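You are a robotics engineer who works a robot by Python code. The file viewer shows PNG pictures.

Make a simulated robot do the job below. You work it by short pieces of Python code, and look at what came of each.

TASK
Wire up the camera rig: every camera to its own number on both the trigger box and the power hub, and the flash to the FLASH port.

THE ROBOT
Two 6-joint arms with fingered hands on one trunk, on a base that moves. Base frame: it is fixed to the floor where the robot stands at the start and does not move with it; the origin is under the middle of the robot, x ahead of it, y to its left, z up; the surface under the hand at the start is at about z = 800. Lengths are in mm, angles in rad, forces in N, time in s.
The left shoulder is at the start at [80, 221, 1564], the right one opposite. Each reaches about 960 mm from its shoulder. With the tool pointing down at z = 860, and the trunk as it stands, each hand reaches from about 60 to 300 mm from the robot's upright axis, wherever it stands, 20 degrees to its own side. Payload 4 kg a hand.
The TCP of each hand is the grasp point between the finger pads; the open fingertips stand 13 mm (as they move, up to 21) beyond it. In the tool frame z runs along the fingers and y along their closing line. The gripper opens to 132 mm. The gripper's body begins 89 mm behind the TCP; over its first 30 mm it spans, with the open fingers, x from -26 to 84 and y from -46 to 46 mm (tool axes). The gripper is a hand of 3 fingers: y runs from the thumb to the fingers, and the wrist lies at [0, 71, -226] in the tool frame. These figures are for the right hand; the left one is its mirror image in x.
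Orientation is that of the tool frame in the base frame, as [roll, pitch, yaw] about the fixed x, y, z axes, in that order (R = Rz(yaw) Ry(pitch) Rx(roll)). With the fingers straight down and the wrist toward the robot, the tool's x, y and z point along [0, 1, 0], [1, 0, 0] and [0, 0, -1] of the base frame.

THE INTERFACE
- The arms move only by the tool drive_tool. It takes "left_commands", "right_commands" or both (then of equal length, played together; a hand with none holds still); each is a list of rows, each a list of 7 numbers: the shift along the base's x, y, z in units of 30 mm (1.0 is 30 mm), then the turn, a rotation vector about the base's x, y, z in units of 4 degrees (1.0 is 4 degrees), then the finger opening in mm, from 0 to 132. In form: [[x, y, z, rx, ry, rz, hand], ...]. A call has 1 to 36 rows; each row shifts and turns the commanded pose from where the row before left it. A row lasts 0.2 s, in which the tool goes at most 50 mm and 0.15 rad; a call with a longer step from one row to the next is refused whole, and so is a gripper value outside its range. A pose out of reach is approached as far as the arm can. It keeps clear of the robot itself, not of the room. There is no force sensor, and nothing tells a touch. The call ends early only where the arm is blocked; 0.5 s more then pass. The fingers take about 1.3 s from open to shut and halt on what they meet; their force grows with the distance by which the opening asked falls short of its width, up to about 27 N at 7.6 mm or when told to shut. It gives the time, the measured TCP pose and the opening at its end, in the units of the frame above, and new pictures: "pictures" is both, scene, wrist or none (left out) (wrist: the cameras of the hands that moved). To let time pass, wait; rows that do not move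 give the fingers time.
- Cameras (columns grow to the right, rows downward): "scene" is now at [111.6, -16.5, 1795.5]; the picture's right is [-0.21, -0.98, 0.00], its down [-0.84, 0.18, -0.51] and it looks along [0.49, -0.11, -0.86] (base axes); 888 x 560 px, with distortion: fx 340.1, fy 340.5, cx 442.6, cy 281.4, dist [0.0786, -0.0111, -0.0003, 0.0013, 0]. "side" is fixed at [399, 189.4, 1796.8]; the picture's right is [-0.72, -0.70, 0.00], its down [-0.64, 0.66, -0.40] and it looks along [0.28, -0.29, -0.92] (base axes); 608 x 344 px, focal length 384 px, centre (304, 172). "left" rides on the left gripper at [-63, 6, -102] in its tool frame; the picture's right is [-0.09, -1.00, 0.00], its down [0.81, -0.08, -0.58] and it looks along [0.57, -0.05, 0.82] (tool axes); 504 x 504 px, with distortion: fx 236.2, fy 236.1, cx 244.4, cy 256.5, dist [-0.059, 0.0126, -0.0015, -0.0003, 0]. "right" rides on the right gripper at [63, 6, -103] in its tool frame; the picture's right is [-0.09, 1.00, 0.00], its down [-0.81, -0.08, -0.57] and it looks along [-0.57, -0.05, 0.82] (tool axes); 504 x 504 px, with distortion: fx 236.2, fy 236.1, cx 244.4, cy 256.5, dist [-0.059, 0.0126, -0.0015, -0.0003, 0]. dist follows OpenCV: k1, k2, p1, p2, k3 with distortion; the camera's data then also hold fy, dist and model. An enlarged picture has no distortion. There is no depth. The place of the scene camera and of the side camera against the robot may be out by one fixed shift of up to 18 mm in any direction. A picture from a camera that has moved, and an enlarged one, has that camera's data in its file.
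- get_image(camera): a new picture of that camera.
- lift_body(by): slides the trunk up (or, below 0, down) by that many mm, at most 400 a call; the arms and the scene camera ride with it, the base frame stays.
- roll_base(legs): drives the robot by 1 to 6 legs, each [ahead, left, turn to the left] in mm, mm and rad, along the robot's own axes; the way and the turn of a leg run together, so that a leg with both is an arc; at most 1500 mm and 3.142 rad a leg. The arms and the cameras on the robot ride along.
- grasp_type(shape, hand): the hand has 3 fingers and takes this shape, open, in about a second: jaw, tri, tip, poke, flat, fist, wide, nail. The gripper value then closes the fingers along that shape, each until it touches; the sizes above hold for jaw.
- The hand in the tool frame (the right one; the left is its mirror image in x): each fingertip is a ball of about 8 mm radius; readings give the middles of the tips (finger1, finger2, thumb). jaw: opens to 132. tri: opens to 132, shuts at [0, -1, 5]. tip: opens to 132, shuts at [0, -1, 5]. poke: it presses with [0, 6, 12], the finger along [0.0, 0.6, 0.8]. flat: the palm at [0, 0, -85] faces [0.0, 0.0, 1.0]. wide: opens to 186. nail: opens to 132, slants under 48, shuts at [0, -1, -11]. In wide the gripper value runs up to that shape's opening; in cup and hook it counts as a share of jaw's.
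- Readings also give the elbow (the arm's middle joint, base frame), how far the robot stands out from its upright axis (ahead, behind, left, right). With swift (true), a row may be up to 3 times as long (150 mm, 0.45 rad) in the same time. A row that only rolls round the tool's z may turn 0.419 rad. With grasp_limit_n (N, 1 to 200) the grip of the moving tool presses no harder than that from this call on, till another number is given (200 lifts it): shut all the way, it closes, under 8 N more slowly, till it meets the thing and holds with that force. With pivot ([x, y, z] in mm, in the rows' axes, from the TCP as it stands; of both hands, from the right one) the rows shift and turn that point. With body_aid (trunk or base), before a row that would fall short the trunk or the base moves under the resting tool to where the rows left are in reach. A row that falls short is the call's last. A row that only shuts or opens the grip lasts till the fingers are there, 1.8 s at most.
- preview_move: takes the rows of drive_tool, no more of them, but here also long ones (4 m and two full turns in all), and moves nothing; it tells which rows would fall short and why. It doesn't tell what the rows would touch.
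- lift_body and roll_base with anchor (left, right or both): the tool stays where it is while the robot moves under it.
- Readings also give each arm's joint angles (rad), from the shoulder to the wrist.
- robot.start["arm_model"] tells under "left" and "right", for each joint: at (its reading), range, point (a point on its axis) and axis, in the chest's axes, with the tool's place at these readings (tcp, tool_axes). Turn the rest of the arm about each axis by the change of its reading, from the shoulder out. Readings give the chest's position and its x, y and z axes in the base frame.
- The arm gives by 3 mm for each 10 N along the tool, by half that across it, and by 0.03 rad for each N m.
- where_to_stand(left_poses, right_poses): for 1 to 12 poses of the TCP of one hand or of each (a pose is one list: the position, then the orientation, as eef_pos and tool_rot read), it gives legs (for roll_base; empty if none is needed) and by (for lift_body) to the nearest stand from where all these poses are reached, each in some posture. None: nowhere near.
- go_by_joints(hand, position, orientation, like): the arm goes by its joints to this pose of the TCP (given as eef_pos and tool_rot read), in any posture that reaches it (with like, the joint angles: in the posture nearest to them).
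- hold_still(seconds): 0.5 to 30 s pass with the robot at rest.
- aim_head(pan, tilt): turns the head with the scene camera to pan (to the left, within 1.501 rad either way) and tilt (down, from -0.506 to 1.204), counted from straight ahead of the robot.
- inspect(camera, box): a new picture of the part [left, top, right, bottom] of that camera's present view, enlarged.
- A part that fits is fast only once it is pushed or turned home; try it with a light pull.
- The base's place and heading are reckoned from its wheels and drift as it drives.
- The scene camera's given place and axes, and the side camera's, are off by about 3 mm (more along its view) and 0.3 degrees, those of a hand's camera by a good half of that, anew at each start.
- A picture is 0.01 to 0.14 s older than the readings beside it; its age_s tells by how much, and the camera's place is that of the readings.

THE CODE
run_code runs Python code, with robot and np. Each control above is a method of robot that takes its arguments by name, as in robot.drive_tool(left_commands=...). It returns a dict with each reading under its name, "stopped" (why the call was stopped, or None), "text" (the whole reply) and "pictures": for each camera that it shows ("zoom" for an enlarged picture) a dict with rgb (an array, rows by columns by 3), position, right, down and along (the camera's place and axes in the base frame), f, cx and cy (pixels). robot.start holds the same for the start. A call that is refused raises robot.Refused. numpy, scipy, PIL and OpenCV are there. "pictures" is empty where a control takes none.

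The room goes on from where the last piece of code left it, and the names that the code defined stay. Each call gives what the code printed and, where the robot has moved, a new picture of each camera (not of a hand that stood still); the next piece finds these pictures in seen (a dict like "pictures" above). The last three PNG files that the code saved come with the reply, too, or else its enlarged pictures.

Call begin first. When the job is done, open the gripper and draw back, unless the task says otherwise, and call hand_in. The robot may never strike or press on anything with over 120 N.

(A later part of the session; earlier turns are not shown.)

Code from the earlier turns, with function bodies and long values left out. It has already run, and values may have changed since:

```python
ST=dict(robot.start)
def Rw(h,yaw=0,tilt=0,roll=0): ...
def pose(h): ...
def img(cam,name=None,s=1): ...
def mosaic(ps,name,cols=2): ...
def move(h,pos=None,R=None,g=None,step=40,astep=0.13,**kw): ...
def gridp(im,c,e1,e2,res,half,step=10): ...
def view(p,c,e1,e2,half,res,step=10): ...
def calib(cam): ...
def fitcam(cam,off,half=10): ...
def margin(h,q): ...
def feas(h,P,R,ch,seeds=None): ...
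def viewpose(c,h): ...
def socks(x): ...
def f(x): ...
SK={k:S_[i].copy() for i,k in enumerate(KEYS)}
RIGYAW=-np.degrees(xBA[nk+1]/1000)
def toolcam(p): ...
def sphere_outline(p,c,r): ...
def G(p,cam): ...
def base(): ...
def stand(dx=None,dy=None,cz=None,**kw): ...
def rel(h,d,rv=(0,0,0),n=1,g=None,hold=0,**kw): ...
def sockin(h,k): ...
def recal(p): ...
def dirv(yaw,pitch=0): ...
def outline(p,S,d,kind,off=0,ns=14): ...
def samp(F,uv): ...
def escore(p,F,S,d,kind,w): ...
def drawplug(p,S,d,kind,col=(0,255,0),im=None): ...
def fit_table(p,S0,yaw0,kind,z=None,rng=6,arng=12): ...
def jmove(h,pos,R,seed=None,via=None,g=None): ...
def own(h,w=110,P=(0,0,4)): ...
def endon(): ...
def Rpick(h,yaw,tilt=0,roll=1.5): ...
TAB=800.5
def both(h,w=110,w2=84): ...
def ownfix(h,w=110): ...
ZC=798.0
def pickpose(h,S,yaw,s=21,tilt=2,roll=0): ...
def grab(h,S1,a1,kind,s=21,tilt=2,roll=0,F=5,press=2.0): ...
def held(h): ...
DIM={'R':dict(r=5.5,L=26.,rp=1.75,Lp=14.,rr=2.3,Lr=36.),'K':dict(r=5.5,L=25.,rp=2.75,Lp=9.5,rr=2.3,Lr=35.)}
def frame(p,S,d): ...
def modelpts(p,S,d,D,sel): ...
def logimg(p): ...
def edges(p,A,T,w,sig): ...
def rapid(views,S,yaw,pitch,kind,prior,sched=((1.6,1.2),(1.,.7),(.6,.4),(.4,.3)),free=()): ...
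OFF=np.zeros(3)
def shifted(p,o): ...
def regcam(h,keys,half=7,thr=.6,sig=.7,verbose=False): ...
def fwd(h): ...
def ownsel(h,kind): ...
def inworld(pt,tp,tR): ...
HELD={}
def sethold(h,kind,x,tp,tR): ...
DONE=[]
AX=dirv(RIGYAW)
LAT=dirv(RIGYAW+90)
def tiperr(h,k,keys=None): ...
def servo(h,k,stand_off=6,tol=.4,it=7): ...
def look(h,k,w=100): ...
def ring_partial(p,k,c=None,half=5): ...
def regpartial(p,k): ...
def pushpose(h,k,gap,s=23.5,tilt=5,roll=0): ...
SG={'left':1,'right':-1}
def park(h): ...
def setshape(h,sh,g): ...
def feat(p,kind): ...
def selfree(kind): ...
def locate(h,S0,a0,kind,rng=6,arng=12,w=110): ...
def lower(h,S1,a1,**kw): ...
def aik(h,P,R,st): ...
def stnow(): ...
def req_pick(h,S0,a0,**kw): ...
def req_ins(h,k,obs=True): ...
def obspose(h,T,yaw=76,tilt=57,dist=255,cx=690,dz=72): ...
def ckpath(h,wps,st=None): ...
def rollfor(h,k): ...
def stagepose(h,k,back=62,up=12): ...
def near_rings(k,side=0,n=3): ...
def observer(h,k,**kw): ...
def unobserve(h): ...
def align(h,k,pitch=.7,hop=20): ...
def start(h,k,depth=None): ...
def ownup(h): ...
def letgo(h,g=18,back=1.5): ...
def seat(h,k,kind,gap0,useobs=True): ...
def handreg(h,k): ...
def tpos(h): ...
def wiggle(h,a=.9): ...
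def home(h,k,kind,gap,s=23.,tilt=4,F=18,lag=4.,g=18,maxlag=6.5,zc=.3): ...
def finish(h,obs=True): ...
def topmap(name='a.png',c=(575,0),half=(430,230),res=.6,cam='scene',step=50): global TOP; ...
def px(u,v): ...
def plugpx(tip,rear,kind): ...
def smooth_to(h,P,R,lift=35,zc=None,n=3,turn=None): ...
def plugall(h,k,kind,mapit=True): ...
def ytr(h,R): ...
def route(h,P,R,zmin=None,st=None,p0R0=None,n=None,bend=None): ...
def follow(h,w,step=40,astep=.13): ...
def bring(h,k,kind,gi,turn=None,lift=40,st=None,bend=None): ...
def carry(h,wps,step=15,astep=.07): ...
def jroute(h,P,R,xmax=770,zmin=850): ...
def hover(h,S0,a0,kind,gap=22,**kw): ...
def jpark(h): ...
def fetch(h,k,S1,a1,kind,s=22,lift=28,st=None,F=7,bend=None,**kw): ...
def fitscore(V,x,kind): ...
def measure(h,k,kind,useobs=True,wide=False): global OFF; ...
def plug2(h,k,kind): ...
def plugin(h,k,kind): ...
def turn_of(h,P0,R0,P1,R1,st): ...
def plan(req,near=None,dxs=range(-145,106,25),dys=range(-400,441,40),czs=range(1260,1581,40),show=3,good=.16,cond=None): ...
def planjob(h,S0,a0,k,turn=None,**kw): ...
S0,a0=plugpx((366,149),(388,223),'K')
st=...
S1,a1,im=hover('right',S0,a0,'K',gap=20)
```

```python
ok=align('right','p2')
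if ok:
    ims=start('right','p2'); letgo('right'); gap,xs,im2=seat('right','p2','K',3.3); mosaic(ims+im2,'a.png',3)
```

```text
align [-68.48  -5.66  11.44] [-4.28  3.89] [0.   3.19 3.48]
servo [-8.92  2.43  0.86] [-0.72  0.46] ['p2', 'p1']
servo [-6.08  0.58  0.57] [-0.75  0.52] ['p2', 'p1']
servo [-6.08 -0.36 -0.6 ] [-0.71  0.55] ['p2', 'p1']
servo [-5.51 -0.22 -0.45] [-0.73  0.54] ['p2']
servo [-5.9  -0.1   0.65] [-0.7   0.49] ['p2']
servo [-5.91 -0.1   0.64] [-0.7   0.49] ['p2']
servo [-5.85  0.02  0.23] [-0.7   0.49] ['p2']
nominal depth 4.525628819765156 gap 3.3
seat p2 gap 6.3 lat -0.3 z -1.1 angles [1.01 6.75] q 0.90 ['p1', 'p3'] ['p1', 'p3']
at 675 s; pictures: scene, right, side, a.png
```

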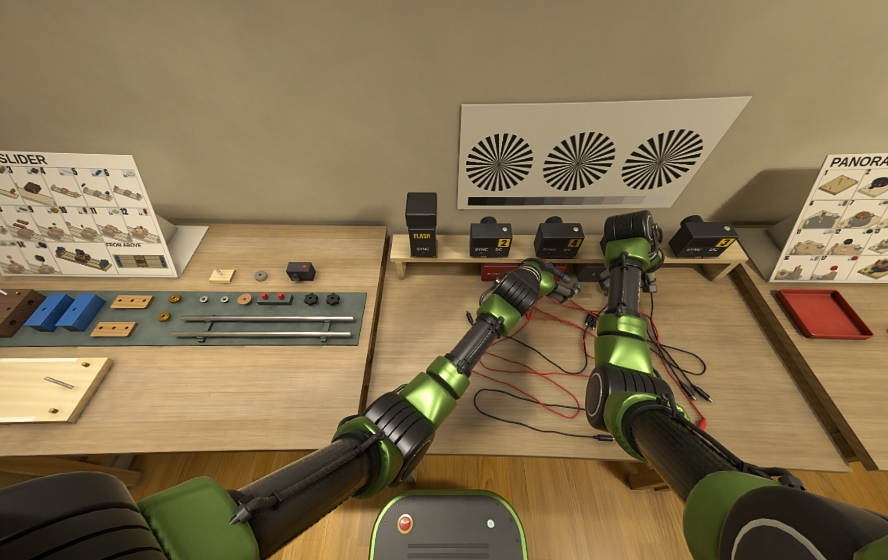

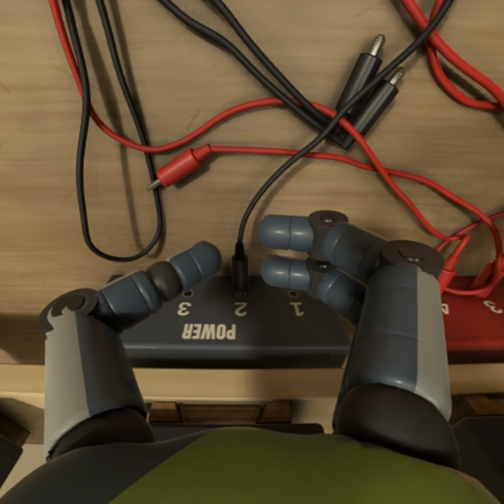

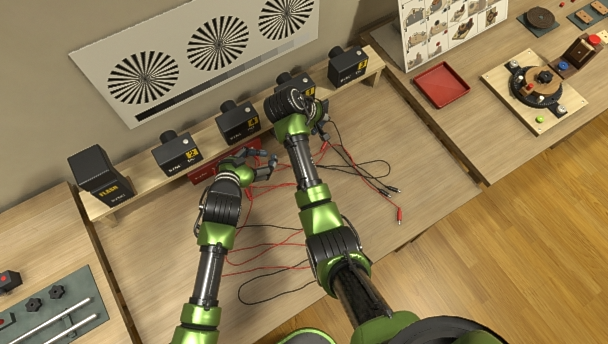

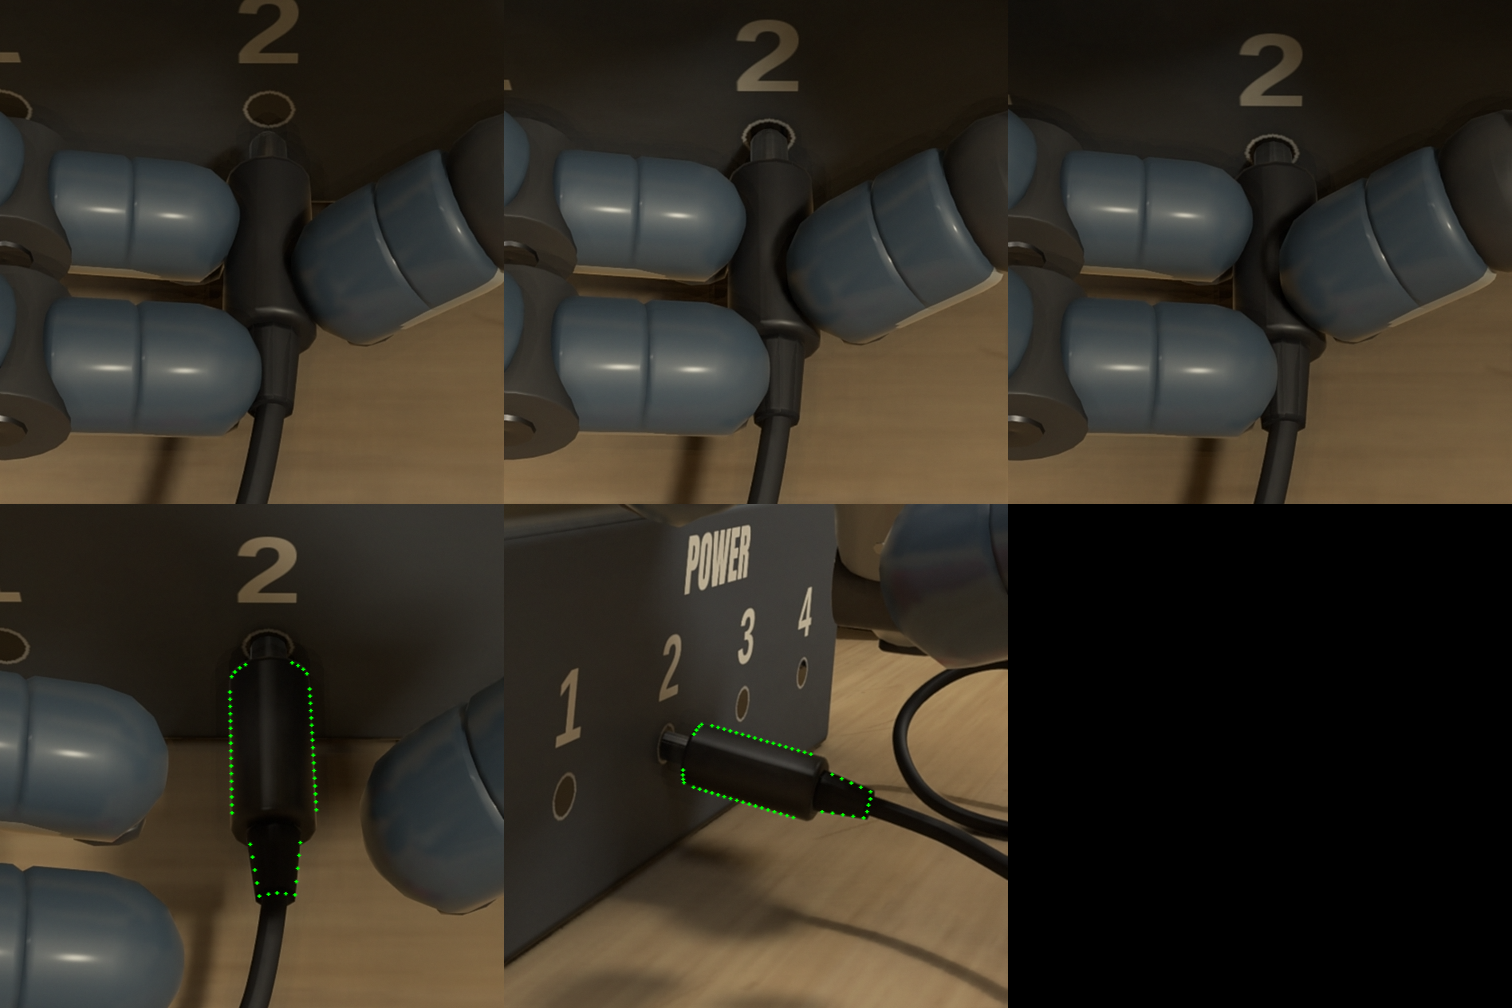

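```python
def home(h,k,kind,gap,xs=None,tilt=5.5,F=18,lag=4.,g=18,maxlag=6.5,zc=.15):
    s=23. if kind=='R' else 22.3
    if ST[h+'_shape']!='jaw':
        rel(h,[-8,0,25],n=2); setshape(h,'jaw',g)
    R=Rw(h,RIGYAW,tilt,rollfor(h,k)[1]); Pn=SK[k]-(gap+s)*AX+[0,0,.3]-R@[0,-.5,4.4]-OFF; dv=np.zeros(3)
    if xs is not None:
        dv=-(dirv(xs[3],xs[4])-AX)*(s+gap+1); dv-=AX*(dv@AX)
        if np.linalg.norm(dv)<1.3: dv*=0
    P=Pn+dv
    move(h,P+[-3,0,24],R,g=g,step=15); rel(h,[0,0,0],hold=1)
    for i in range(5):
        tp,tR,e=handreg(h,k) if gap>5 else (tpos(h),0,0); d=P-tp
        if i>0 and np.linalg.norm(d)<.9: break
        rel(h,d,n=3 if i==0 else 1,hold=3)
    print('regrip error',d,e,'droop',dv); ims=[]
    if dv.any():
        rel(h,[0,0,0],g=0,grasp_limit_n=6,hold=1); rel(h,-dv+1.*AX,n=3,hold=2); gap-=.7
    xa=tpos(h); rel(h,[0,0,0],g=0,grasp_limit_n=F,hold=2); ims.append(ownup(h)); x0=(tpos(h)+xa)/2; cmd=0; a=0; log=[]; up=0
    for i in range(7):
        L=min(lag+.6*i,maxlag); st=min(a,gap)+L-cmd+(min(2.,max(0,gap-a-1)) if i<3 else 0)
        if st>.2: rel(h,st*AX+[0,0,zc*L-up],n=max(1,int(st)),hold=2); cmd+=st; up=zc*L
        wiggle(h); a1=tpos(h)-x0; prev_=a; a=a1@AX; log.append('%.1f:%s'%(cmd,a1.round(1).tolist()))
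        if a>gap-.5 and (cmd-a>lag-.8) and a-prev_<1.: break
        if a>gap+1.2: break
    print('push',' '.join(log),'gap was %.1f'%gap,ST[h+'_finger_gap']); ims.append(ownup(h))
    rel(h,-max(0,cmd-a-.7)*AX-[0,0,up],hold=1); letgo(h,g=g,back=0)
    return ims
ims=home('right','p2','K',gap,xs); gap,xs,im2=seat('right','p2','K',0); mosaic(ims+im2,'a.png',2)
o,ks=regcam('right',['p1','p3'],verbose=True); regcam('left',['p1','p3','c1s','c1d','c4d'],thr=.5,verbose=True)
```

```text
regrip error [ 0.25 -0.02 -0.25] [-0.15  0.01 -0.16] droop [-0.01 -0.93 -3.48]
push 6.0:[2.4, 0.5, -0.4] 9.0:[6.1, 0.2, -0.1] 10.8:[8.0, 0.2, -0.6] gap was 5.6 4.9
seat p2 gap -0.2 lat 0.1 z 0.0 angles [-0.98 -0.13] q 0.95 ['p3'] ['p1', 'p3']
 ring p1 [ 0.  -2.4 -2.4] 0.19
 ring p3 [0.   0.54 0.59] 0.89
 ring p1 [ 0.   -1.05 -0.34] 0.79
 ring p3 [ 0.   -1.96 -0.41] 0.78
 ring c1s [ 0.   -1.8   0.46] 0.75
 ring c1d [ 0.   -2.26  0.44] 0.73
 ring c4d [ 0.   -2.2   1.54] 0.21
at 702 s; pictures: scene, right, side, a.png
```

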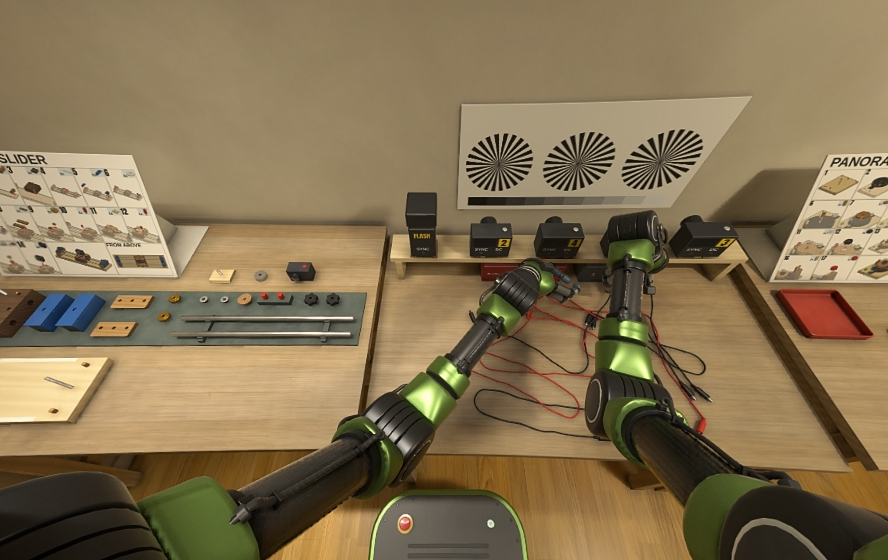

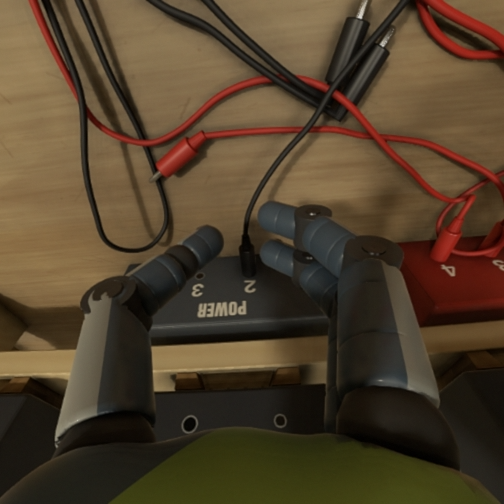

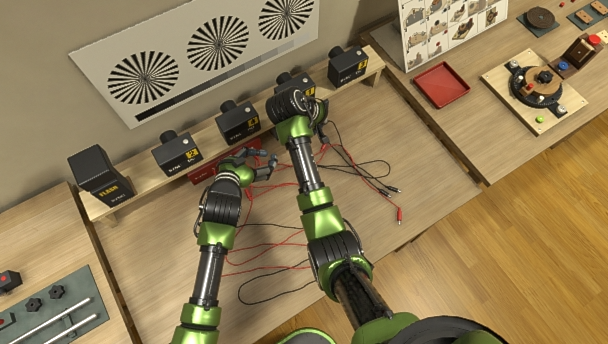

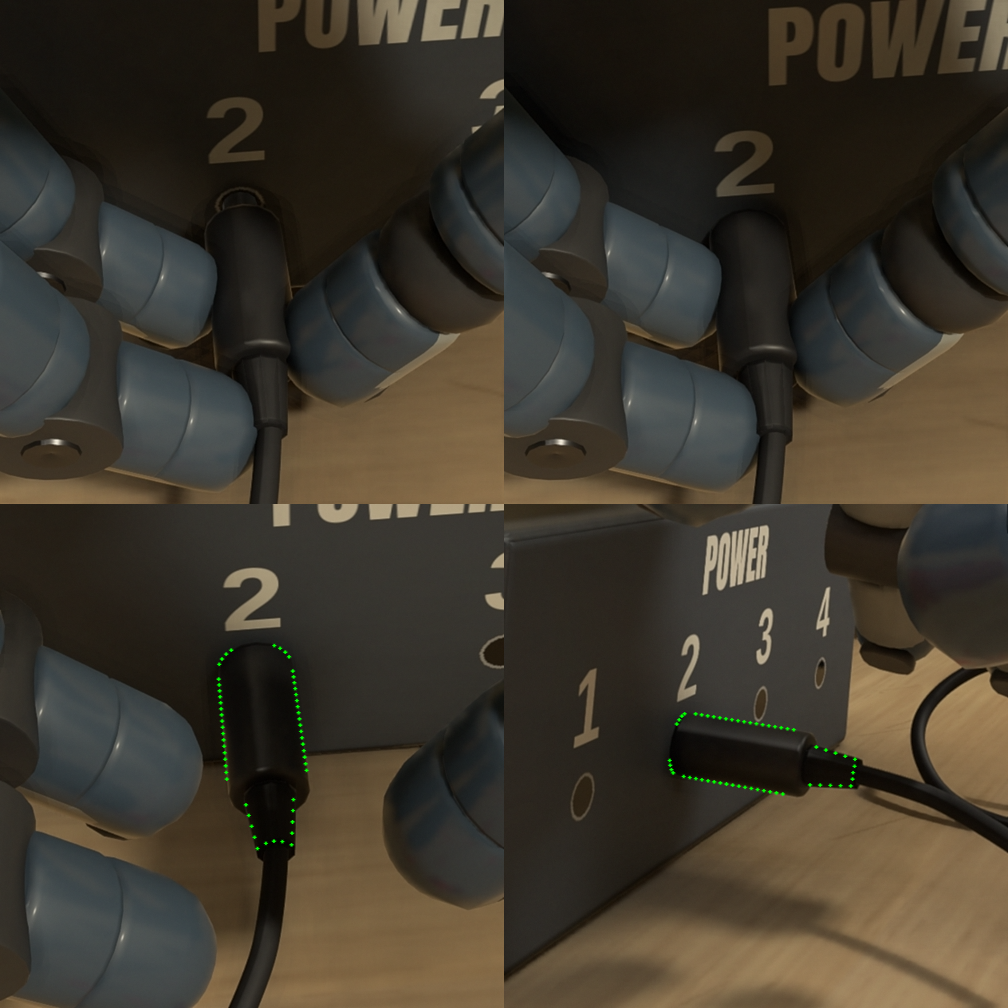

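```python
DONE.append('p2')
def align(h,k,pitch=.7,hop=20):
    e,a,ks,tp,tR=tiperr(h,k); H=HELD[h]; kind=H['kind']; dist=abs(H['S'][0])+DIM[kind]['Lp']-(7.5 if kind=='R' else 6.5)
    need=np.degrees((29.5-dist)/85 if k[0] in'tpF' else (23-dist)/35); pitch=max(pitch,min(5,a[1]+need-ytr(h,tR)[1]))
    rv=np.array([0,-(pitch-a[1]),RIGYAW-a[0]]); print('align',e,a,rv,'tilt needed %.1f'%need)
    arm=tR@(H['S']+DIM[kind]['Lp']*H['d']); dT=np.cross(np.radians(rv),arm)
    if hop-e[2]>3: rel(h,[0,0,hop-e[2]],n=2); e[2]=hop
    rel(h,(-9-e[0])*AX-e[1]*LAT-dT,rv,n=5); rel(h,[0,0,-e[2]],n=3,hold=3)
    return servo(h,k,tol=.45 if kind=='R' else .6,it=9)
def plug2(h,k,kind):
    global gap,xs
    ims=start(h,k); letgo(h); g0=DIM[kind]['Lp']-(7.2 if kind=='R' else 5.5); gap,xs,im2=seat(h,k,kind,g0); mosaic(ims+im2,'a.png',3)
    e=xs[:3]-SK[k]
    if not(0<gap<DIM[kind]['Lp']-2.7 and abs(e[2])<1.8 and abs(e@LAT)<1.6 and abs(xs[4])<8): print('doubtful start'); return False
    im3=home(h,k,kind,gap,xs); gap,xs,im4=seat(h,k,kind,0); mosaic([im2[-1],im3[1],im4[-1]],'b.png',3)
    import os; os.remove('a.png')
    if gap<.7: DONE.append(k); return True
    return False
finish('right'); topmap()
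```

```text
at 711 s; pictures: scene, right, left, side, a.png
```

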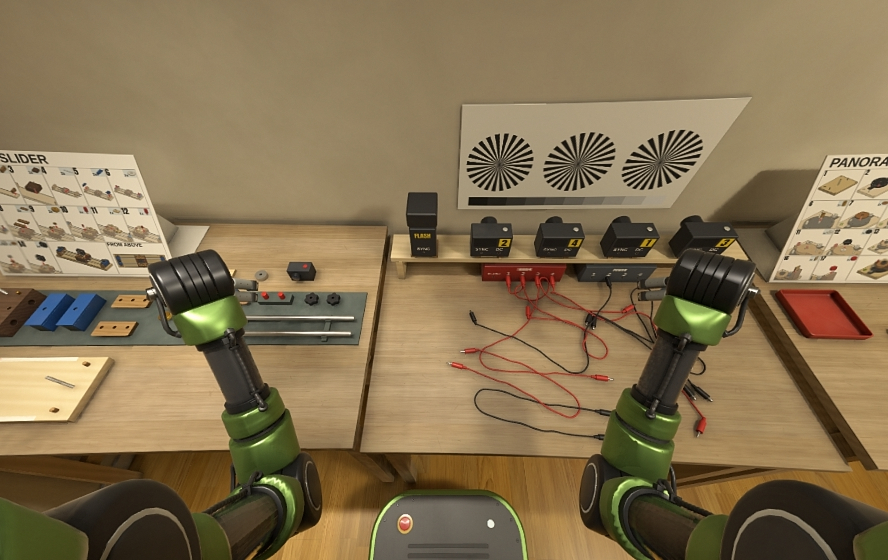

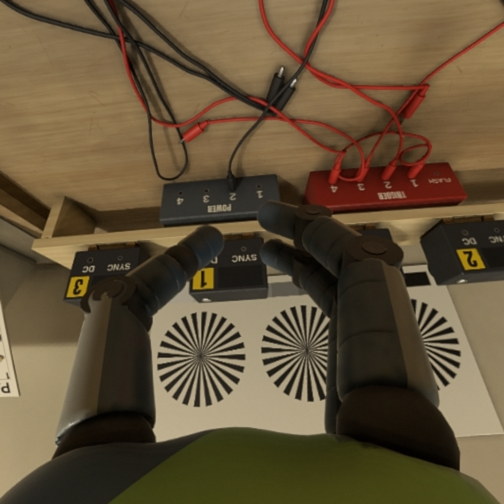

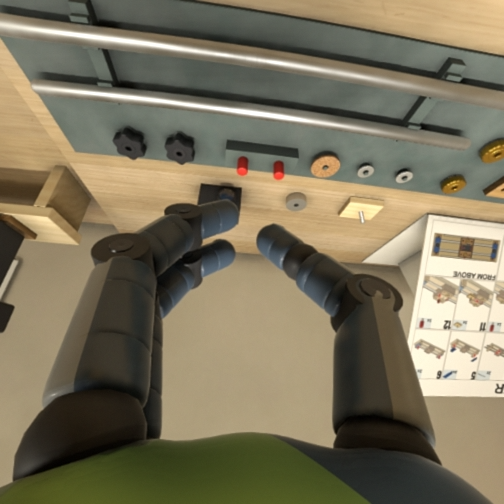

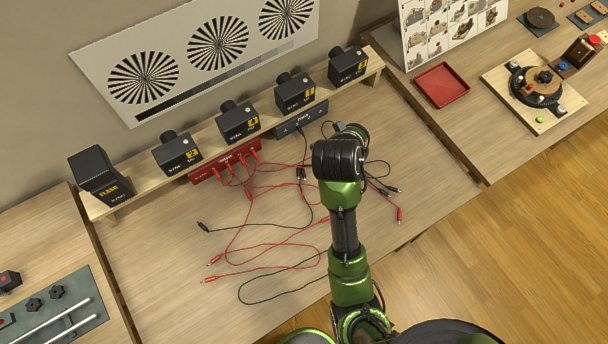

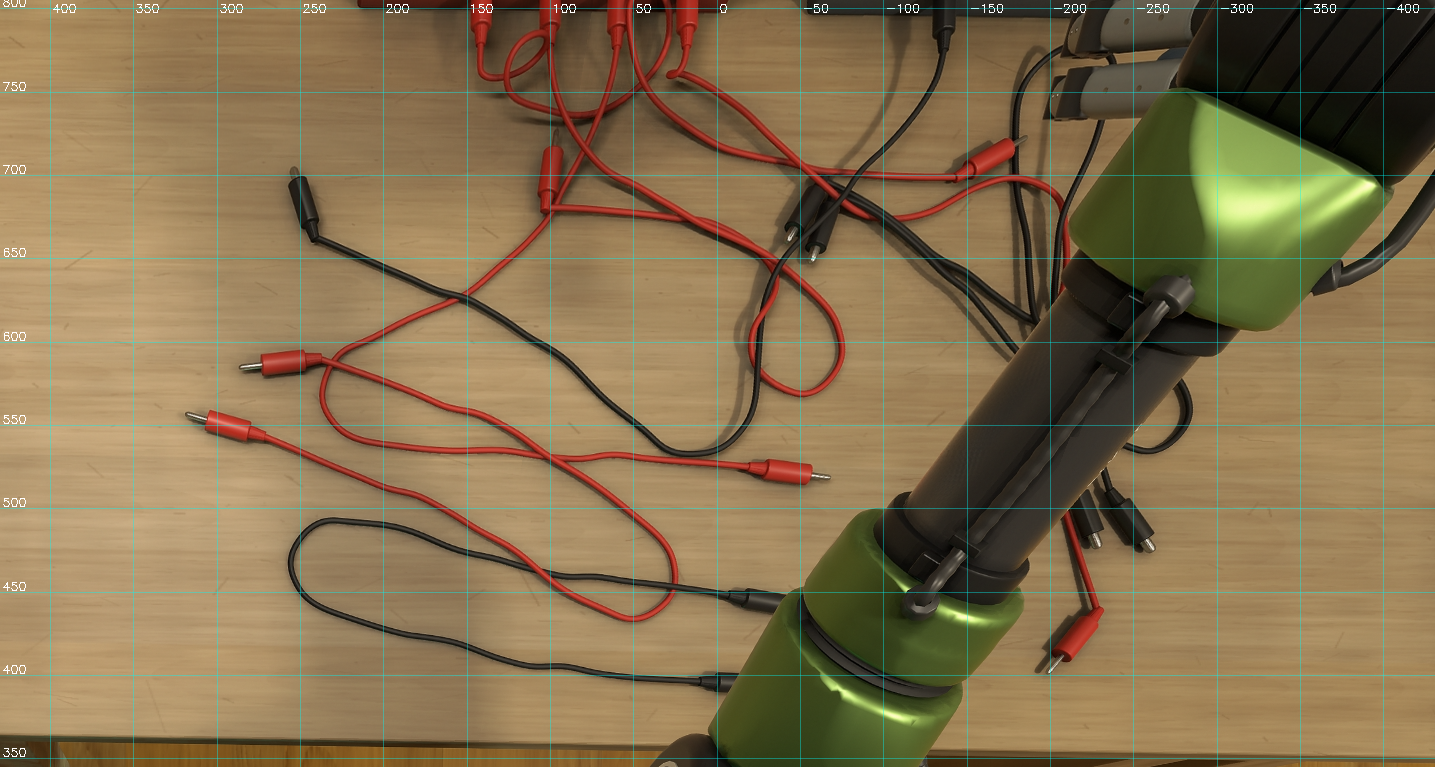

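```python
def putdown(h,S,yaw,s,lift=28,bend=None,gap=21,tilt=0,F=7):
    p0,R0=pose(h); rel(h,[0,0,0],g=0,grasp_limit_n=F)
    if not carry(h,[(np.array([p0[0],p0[1],TAB+lift]),R0)]): return False
    P,R=pickpose(h,np.array(S[:2],float)-OFF[:2],yaw,s=s,tilt=tilt); w=route(h,np.array([P[0],P[1],TAB+lift]),R,bend=bend)
    if ckpath(h,w+[(P,R)])[0]<0.01: print('path not in reach',ckpath(h,w)); return False
    if not carry(h,w+[(P+[0,0,1.5],R)]): return False
    rel(h,[0,0,0],g=gap,hold=2); rel(h,[0,0,14],n=2,hold=3); return True
def cond_turn(h,r0,r1,turn):
    def cond(st):
        t=turn_of(h,*r0[1:],*r1[1:],st); return t is not None and abs(t-turn)<30
    return cond
S0,a0=plugpx((240,368),(322,358),'R'); print(S0,a0)
st,m=planjob('right',S0,a0,'tF'); stand(*st)
S1,a1,im=hover('right',S0,a0,'R',s=13,tilt=0); lower('right',S1,a1,s=13,tilt=0); gi=grab('right',S1,a1,'R',s=13,tilt=0)
print(putdown('right',(715,187),0,13)); mosaic(gi[1:]+[ownfix('right',200)],'a.png',3)
```

```text
[587.37 270.13] 96.95295746817392
plan [(0.13, [105, 320, 1380]), (0.13, [105, 280, 1380]), (0.1, [80, 280, 1340])]
base [107.52 316.03  -0.  ] chest [ 112.38  314.07 1380.  ]
path 0.17 [-0.43 -0.04  0.    1.79 -0.23 -1.08 -2.79]
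found [588.14 271.91 806.1 ] 96.6 0.9636363636363636
grab [587.81 273.38 806.1 ] 96.8 0.87 [  0.74   1.95 -15.93] [-0.05  0.11  0.18]
grab [587.66 272.34 806.1 ] 96.6 0.95 [-0.05 -0.77 -2.27] [ 0.01 -0.05 -0.09]
down [589.84 259.98 798.4 ]
gap 8.3 [[12.2, 10.5, -10.9], [-11.7, 11.4, -10.5], [-0.5, -12.2, -12.7]]
carried to [588.36 261.08 828.2 ] 7.8
turn -97
carried to [703.54 185.88 799.4 ] 7.8
True
at 739 s; pictures: scene, right, left, side, a.png
```

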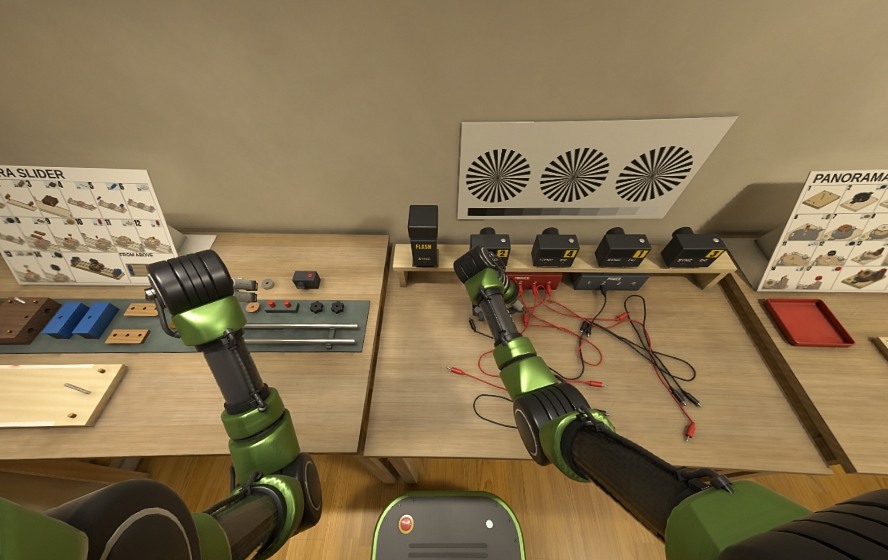

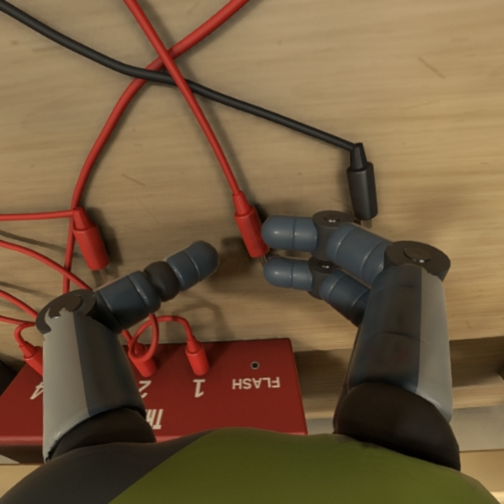

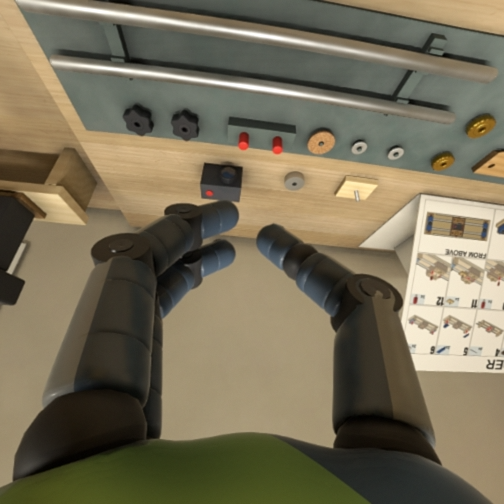

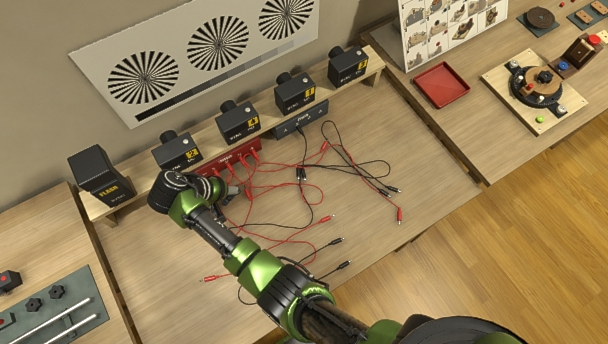

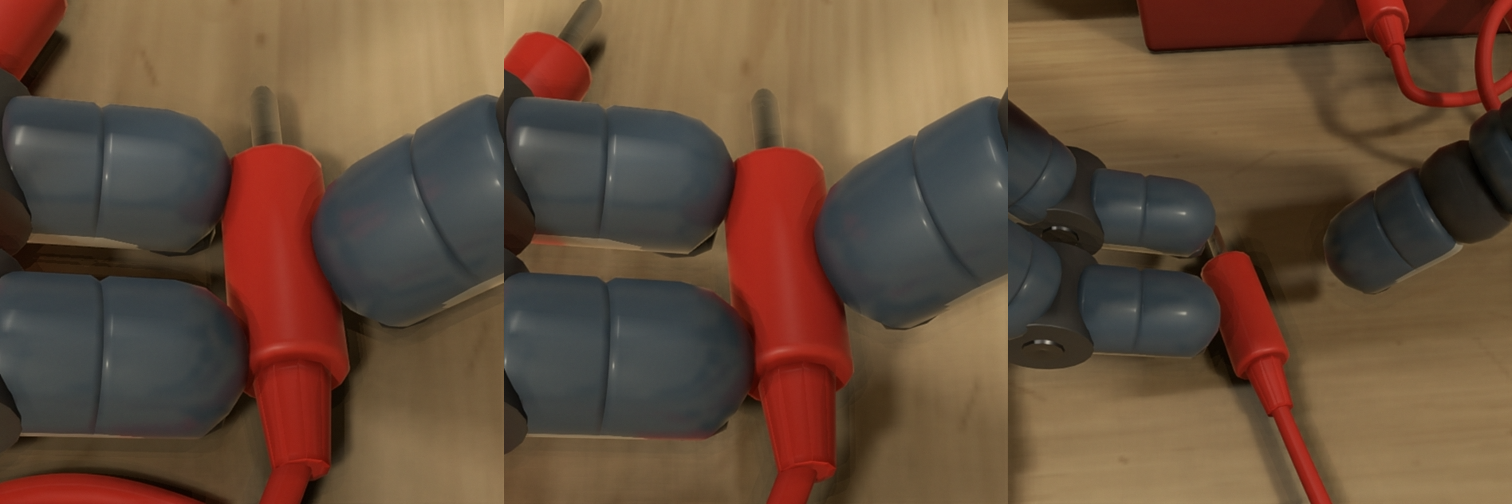

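```python
def refind(h,S0,a0,kind,rng=12,arng=30,**kw):
    rel(h,[0,0,20],n=2,hold=2); S1,a1,sc,p,im=locate(h,S0,a0,kind,rng=rng,arng=arng,w=130); print('refound',S1,round(a1,1),sc)
    if sc<.75: mosaic([im],'a.png'); raise Exception('doubtful')
    P,R=pickpose(h,S1,a1,**kw); move(h,P+[0,0,32],R); rel(h,[0,0,0],hold=2); S1,a1,sc,p,im=locate(h,S1,a1,kind,rng=2); print('refound',S1,round(a1,1),sc)
    return S1,a1,im
S1,a1,im=refind('right',(715,191),15,'R'); fetch('right','tF',S1,a1,'R')
```

```text
refound [704.1  200.44 806.1 ] 16.3 0.9272727272727272
refound [705.75 202.21 806.1 ] 16.4 0.8181818181818182
grab [708.99 203.03 806.1 ] 16.7 0.95 [  3.21   0.64 -13.55] [-0.06  0.11  0.41]
grab [710.42 203.32 806.1 ] 16.7 0.98 [ 1.06  0.19 -3.83] [-0.01  0.03 -0.04]
grab [710.82 203.08 806.1 ] 16.7 0.96 [ 0.4  -0.78 -3.31] [ 0.02 -0.02 -0.07]
down [689.74 196.35 798.9 ]
gap 5.2 [[12.5, 10.0, -11.9], [-11.6, 11.1, -10.2], [-0.6, -12.7, -12.3]]
carried to [689.01 196.39 829.5 ] 4.3
turn -15
carried to [704.86 187.72 827.5 ] 4.3
obs path 0.14
own reg [-1.41  2.31  0.23] ['tF']
obs reg [-1.53  2.33 -0.05] ['tF']
in hand [-21.9   -2.33  -6.8 ] [-1.01  1.2 ] q 0.89 [0.95 1.  ] 6
at 761 s; pictures: scene, right, left, side, a.png
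```

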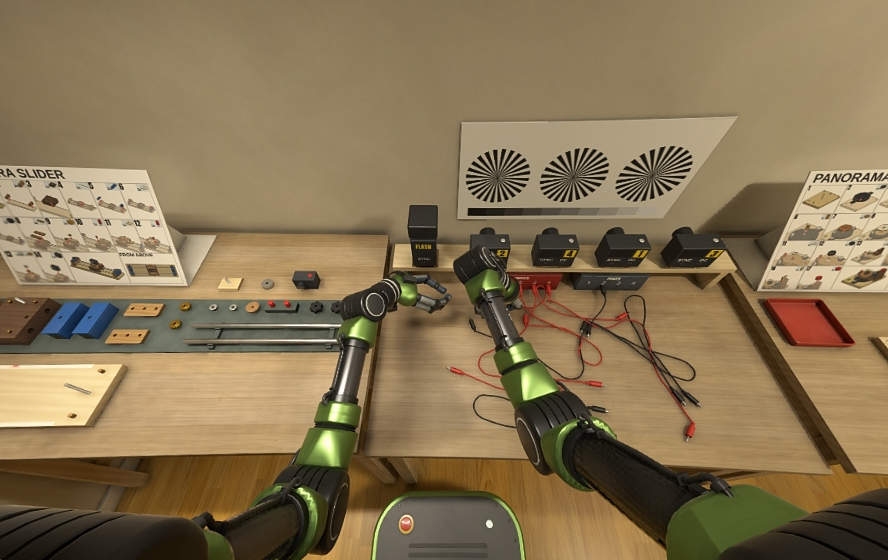

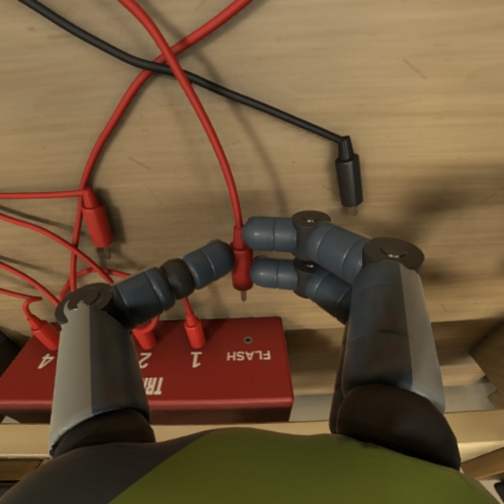

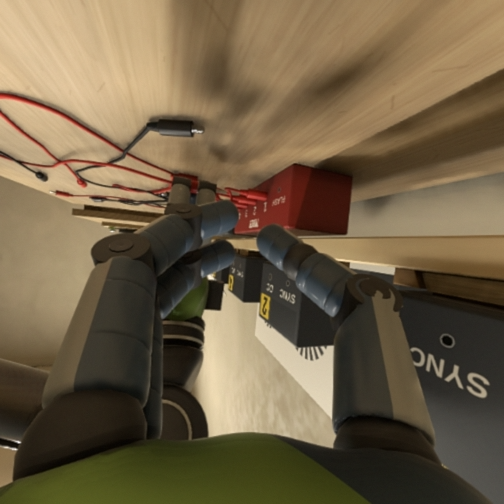

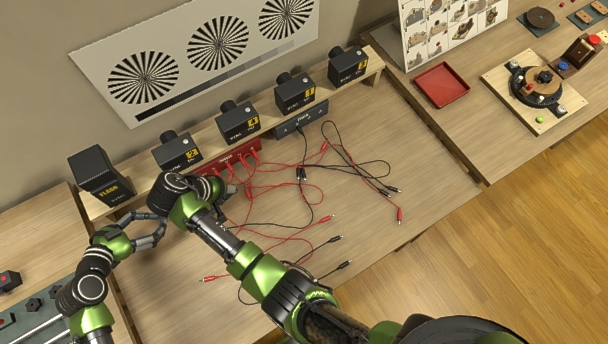

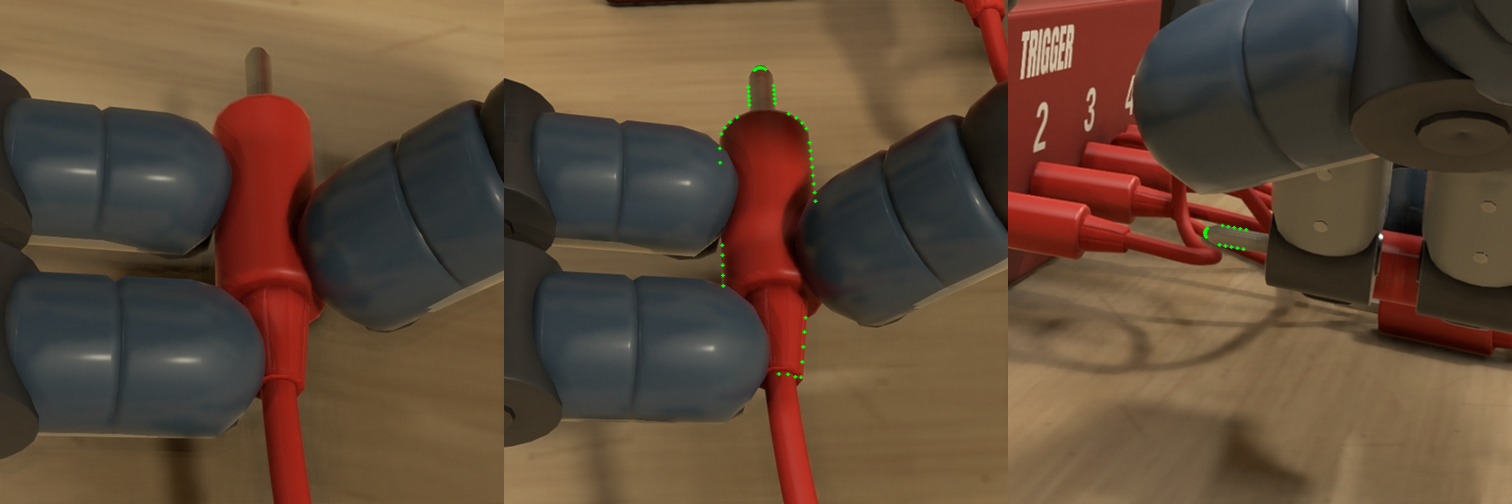

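```python
ok=plugin('right','tF','R'); print(ok,DONE)
if ok:
    finish('right'); stand(80,-80,1380); topmap('c.png',c=(580,-80),half=(300,225),res=.42)
```

```text
align [-61.77  -0.38  12.72] [-1.01  1.2 ] [0.   0.5  0.21] tilt needed 0.9
servo [-7.77  0.59 -1.  ] [-0.96  0.75] ['tF']
servo [-7.83 -0.75  0.05] [-1.02  0.63] ['tF']
servo [-5.91  0.69  0.42] [-1.    0.71] ['tF']
servo [-5.21 -0.24 -1.02] [-1.01  0.72] ['tF']
servo [-5.91  0.08  0.67] [-1.01  0.65] ['tF']
servo [-5.89  0.05  0.64] [-1.01  0.65] ['tF']
servo [-5.69 -0.25 -0.18] [-1.02  0.71] ['tF']
nominal depth 6.66057025209431 gap 4.4
seat tF gap 8.6 lat -1.2 z -0.9 angles [0.41 4.36] q 0.95 [] []
regrip error [-0.77  0.16  0.34] [-0.   0.7 -0.1] droop [-0.01 -0.69 -2.48]
push 6.0:[4.8, 0.4, -0.1] 11.4:[9.7, 0.8, 0.2] gap was 7.9 5.4
seat tF gap -0.5 lat -1.2 z -0.4 angles [-0.77  0.25] q 0.95 [] []
True ['t1', 't2', 't3', 't4', 'p2', 'tF']
base [ 82.57 -78.39   0.01] chest [  89.52  -76.49 1380.3 ]
at 817 s; pictures: scene, right, left, side, b.png, c.png
```

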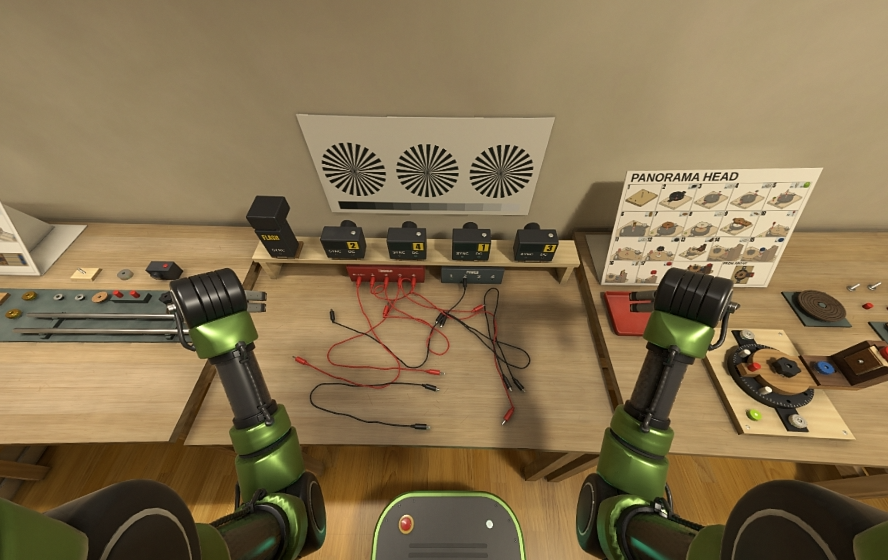

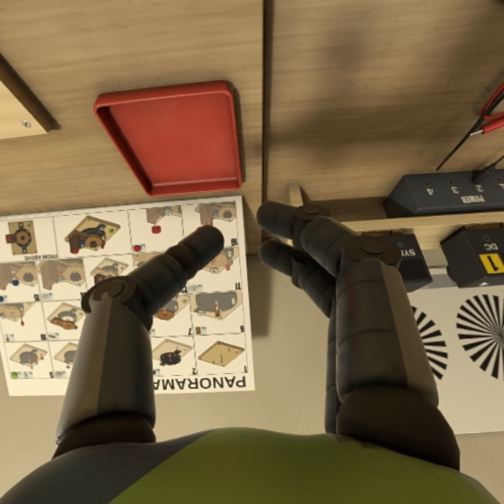

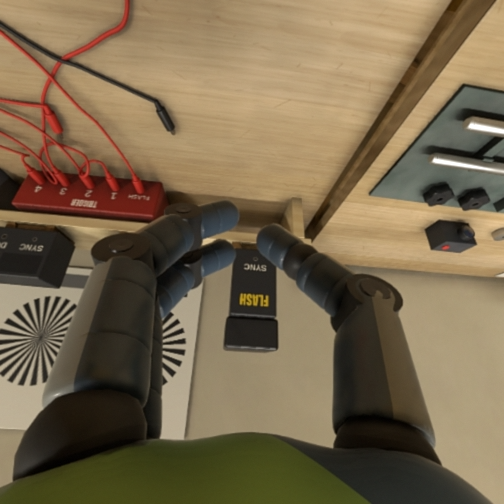

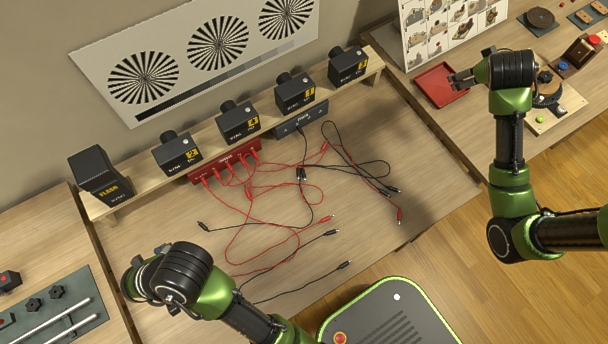

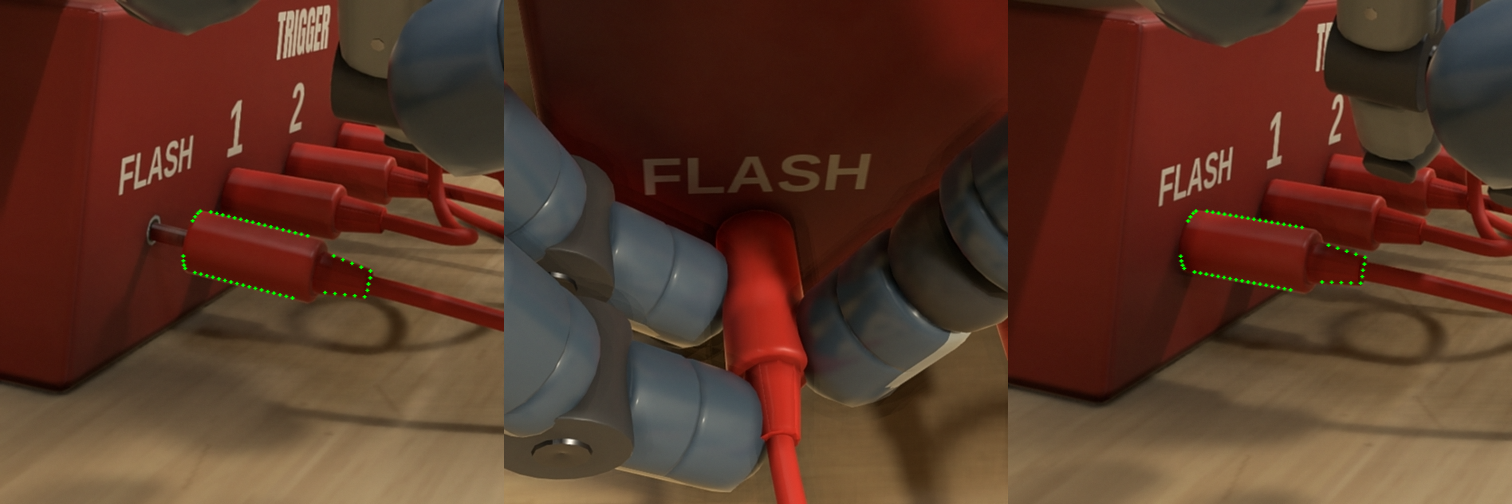

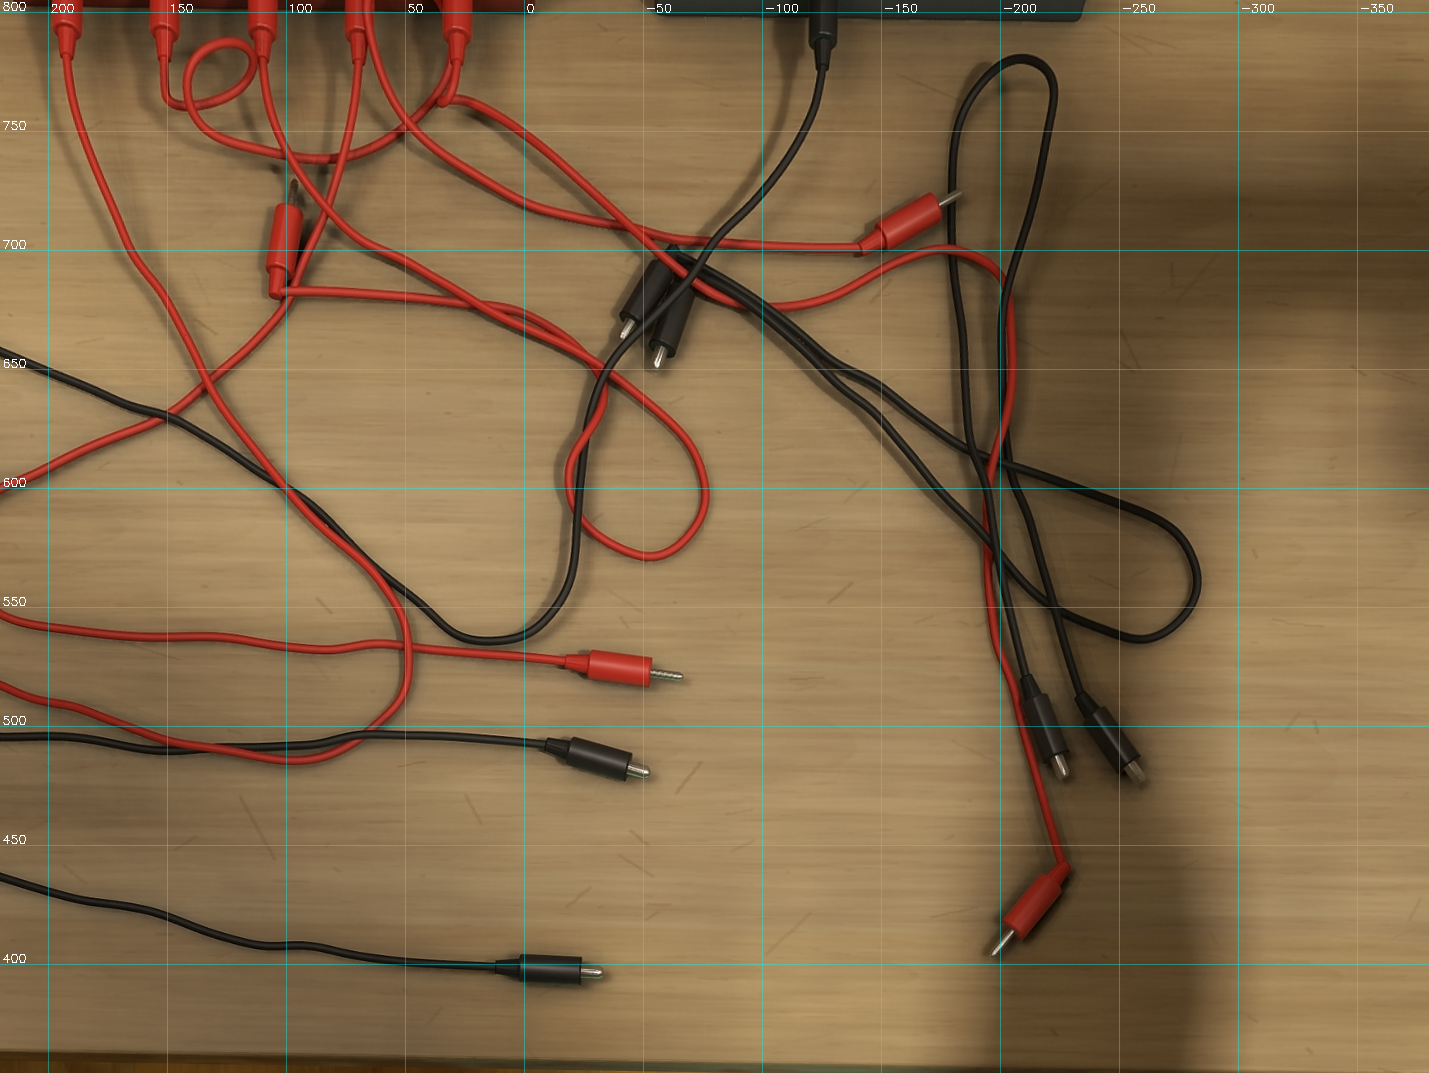

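```python
def thumbpose(h,T,push,g=36):
    """thumb tip at table point T (true frame), pushing along heading `push`"""
    yaw=push+90*SG[h]; R=Rw(h,yaw,0,3*-SG[h]); P=np.array([T[0],T[1],0.])-OFF-R@[0,-(g/2+8.5),-12]; P[2]=ZC+.8; return P,R
def sweep(h,T,push,dist,g=36,st=None,back=6):
    P,R=thumbpose(h,T,push,g); d=dirv(push); req=[(h,P,R),(h,P+[0,0,60],R),(h,P+dist*d,R),(h,P+dist*d+[0,0,50],R)]
    s_,m=plan(req)
    if m<.05: raise Exception('no stand')
    stand(*s_); setshape(h,'nail',g); w=jroute(h,P+[0,0,60],R); print(ckpath(h,w)); follow(h,w); move(h,P+[0,0,12],R,step=20); rel(h,[0,0,0],hold=2); ims=[img(h)]
    e=P-tpos(h); rel(h,e,n=3,hold=2); print('down',pose(h)[0])
    rel(h,dist*d,n=int(dist/8)+1,hold=2); ims.append(img(h)); rel(h,-back*d,hold=1); rel(h,[0,0,50],n=4)
    return ims
ims=sweep('right',(563,-261),255,95); mosaic(ims,'a.png'); jpark('right'); topmap('c.png',c=(590,-190),half=(230,205),res=.42)
```

```text
plan [(0.21, [80, -80, 1420]), (0.19, [105, -80, 1420]), (0.23, [55, -80, 1420])]
base [ 82.61 -78.59   0.01] chest [  89.51  -80.49 1419.2 ]
(0.26, array([ 0.12,  0.01,  0.  ,  1.8 ,  0.64, -1.68,  1.83]))
down [ 557.32 -289.37  800.5 ]
at 852 s; pictures: scene, right, left, side, a.png, c.png
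```

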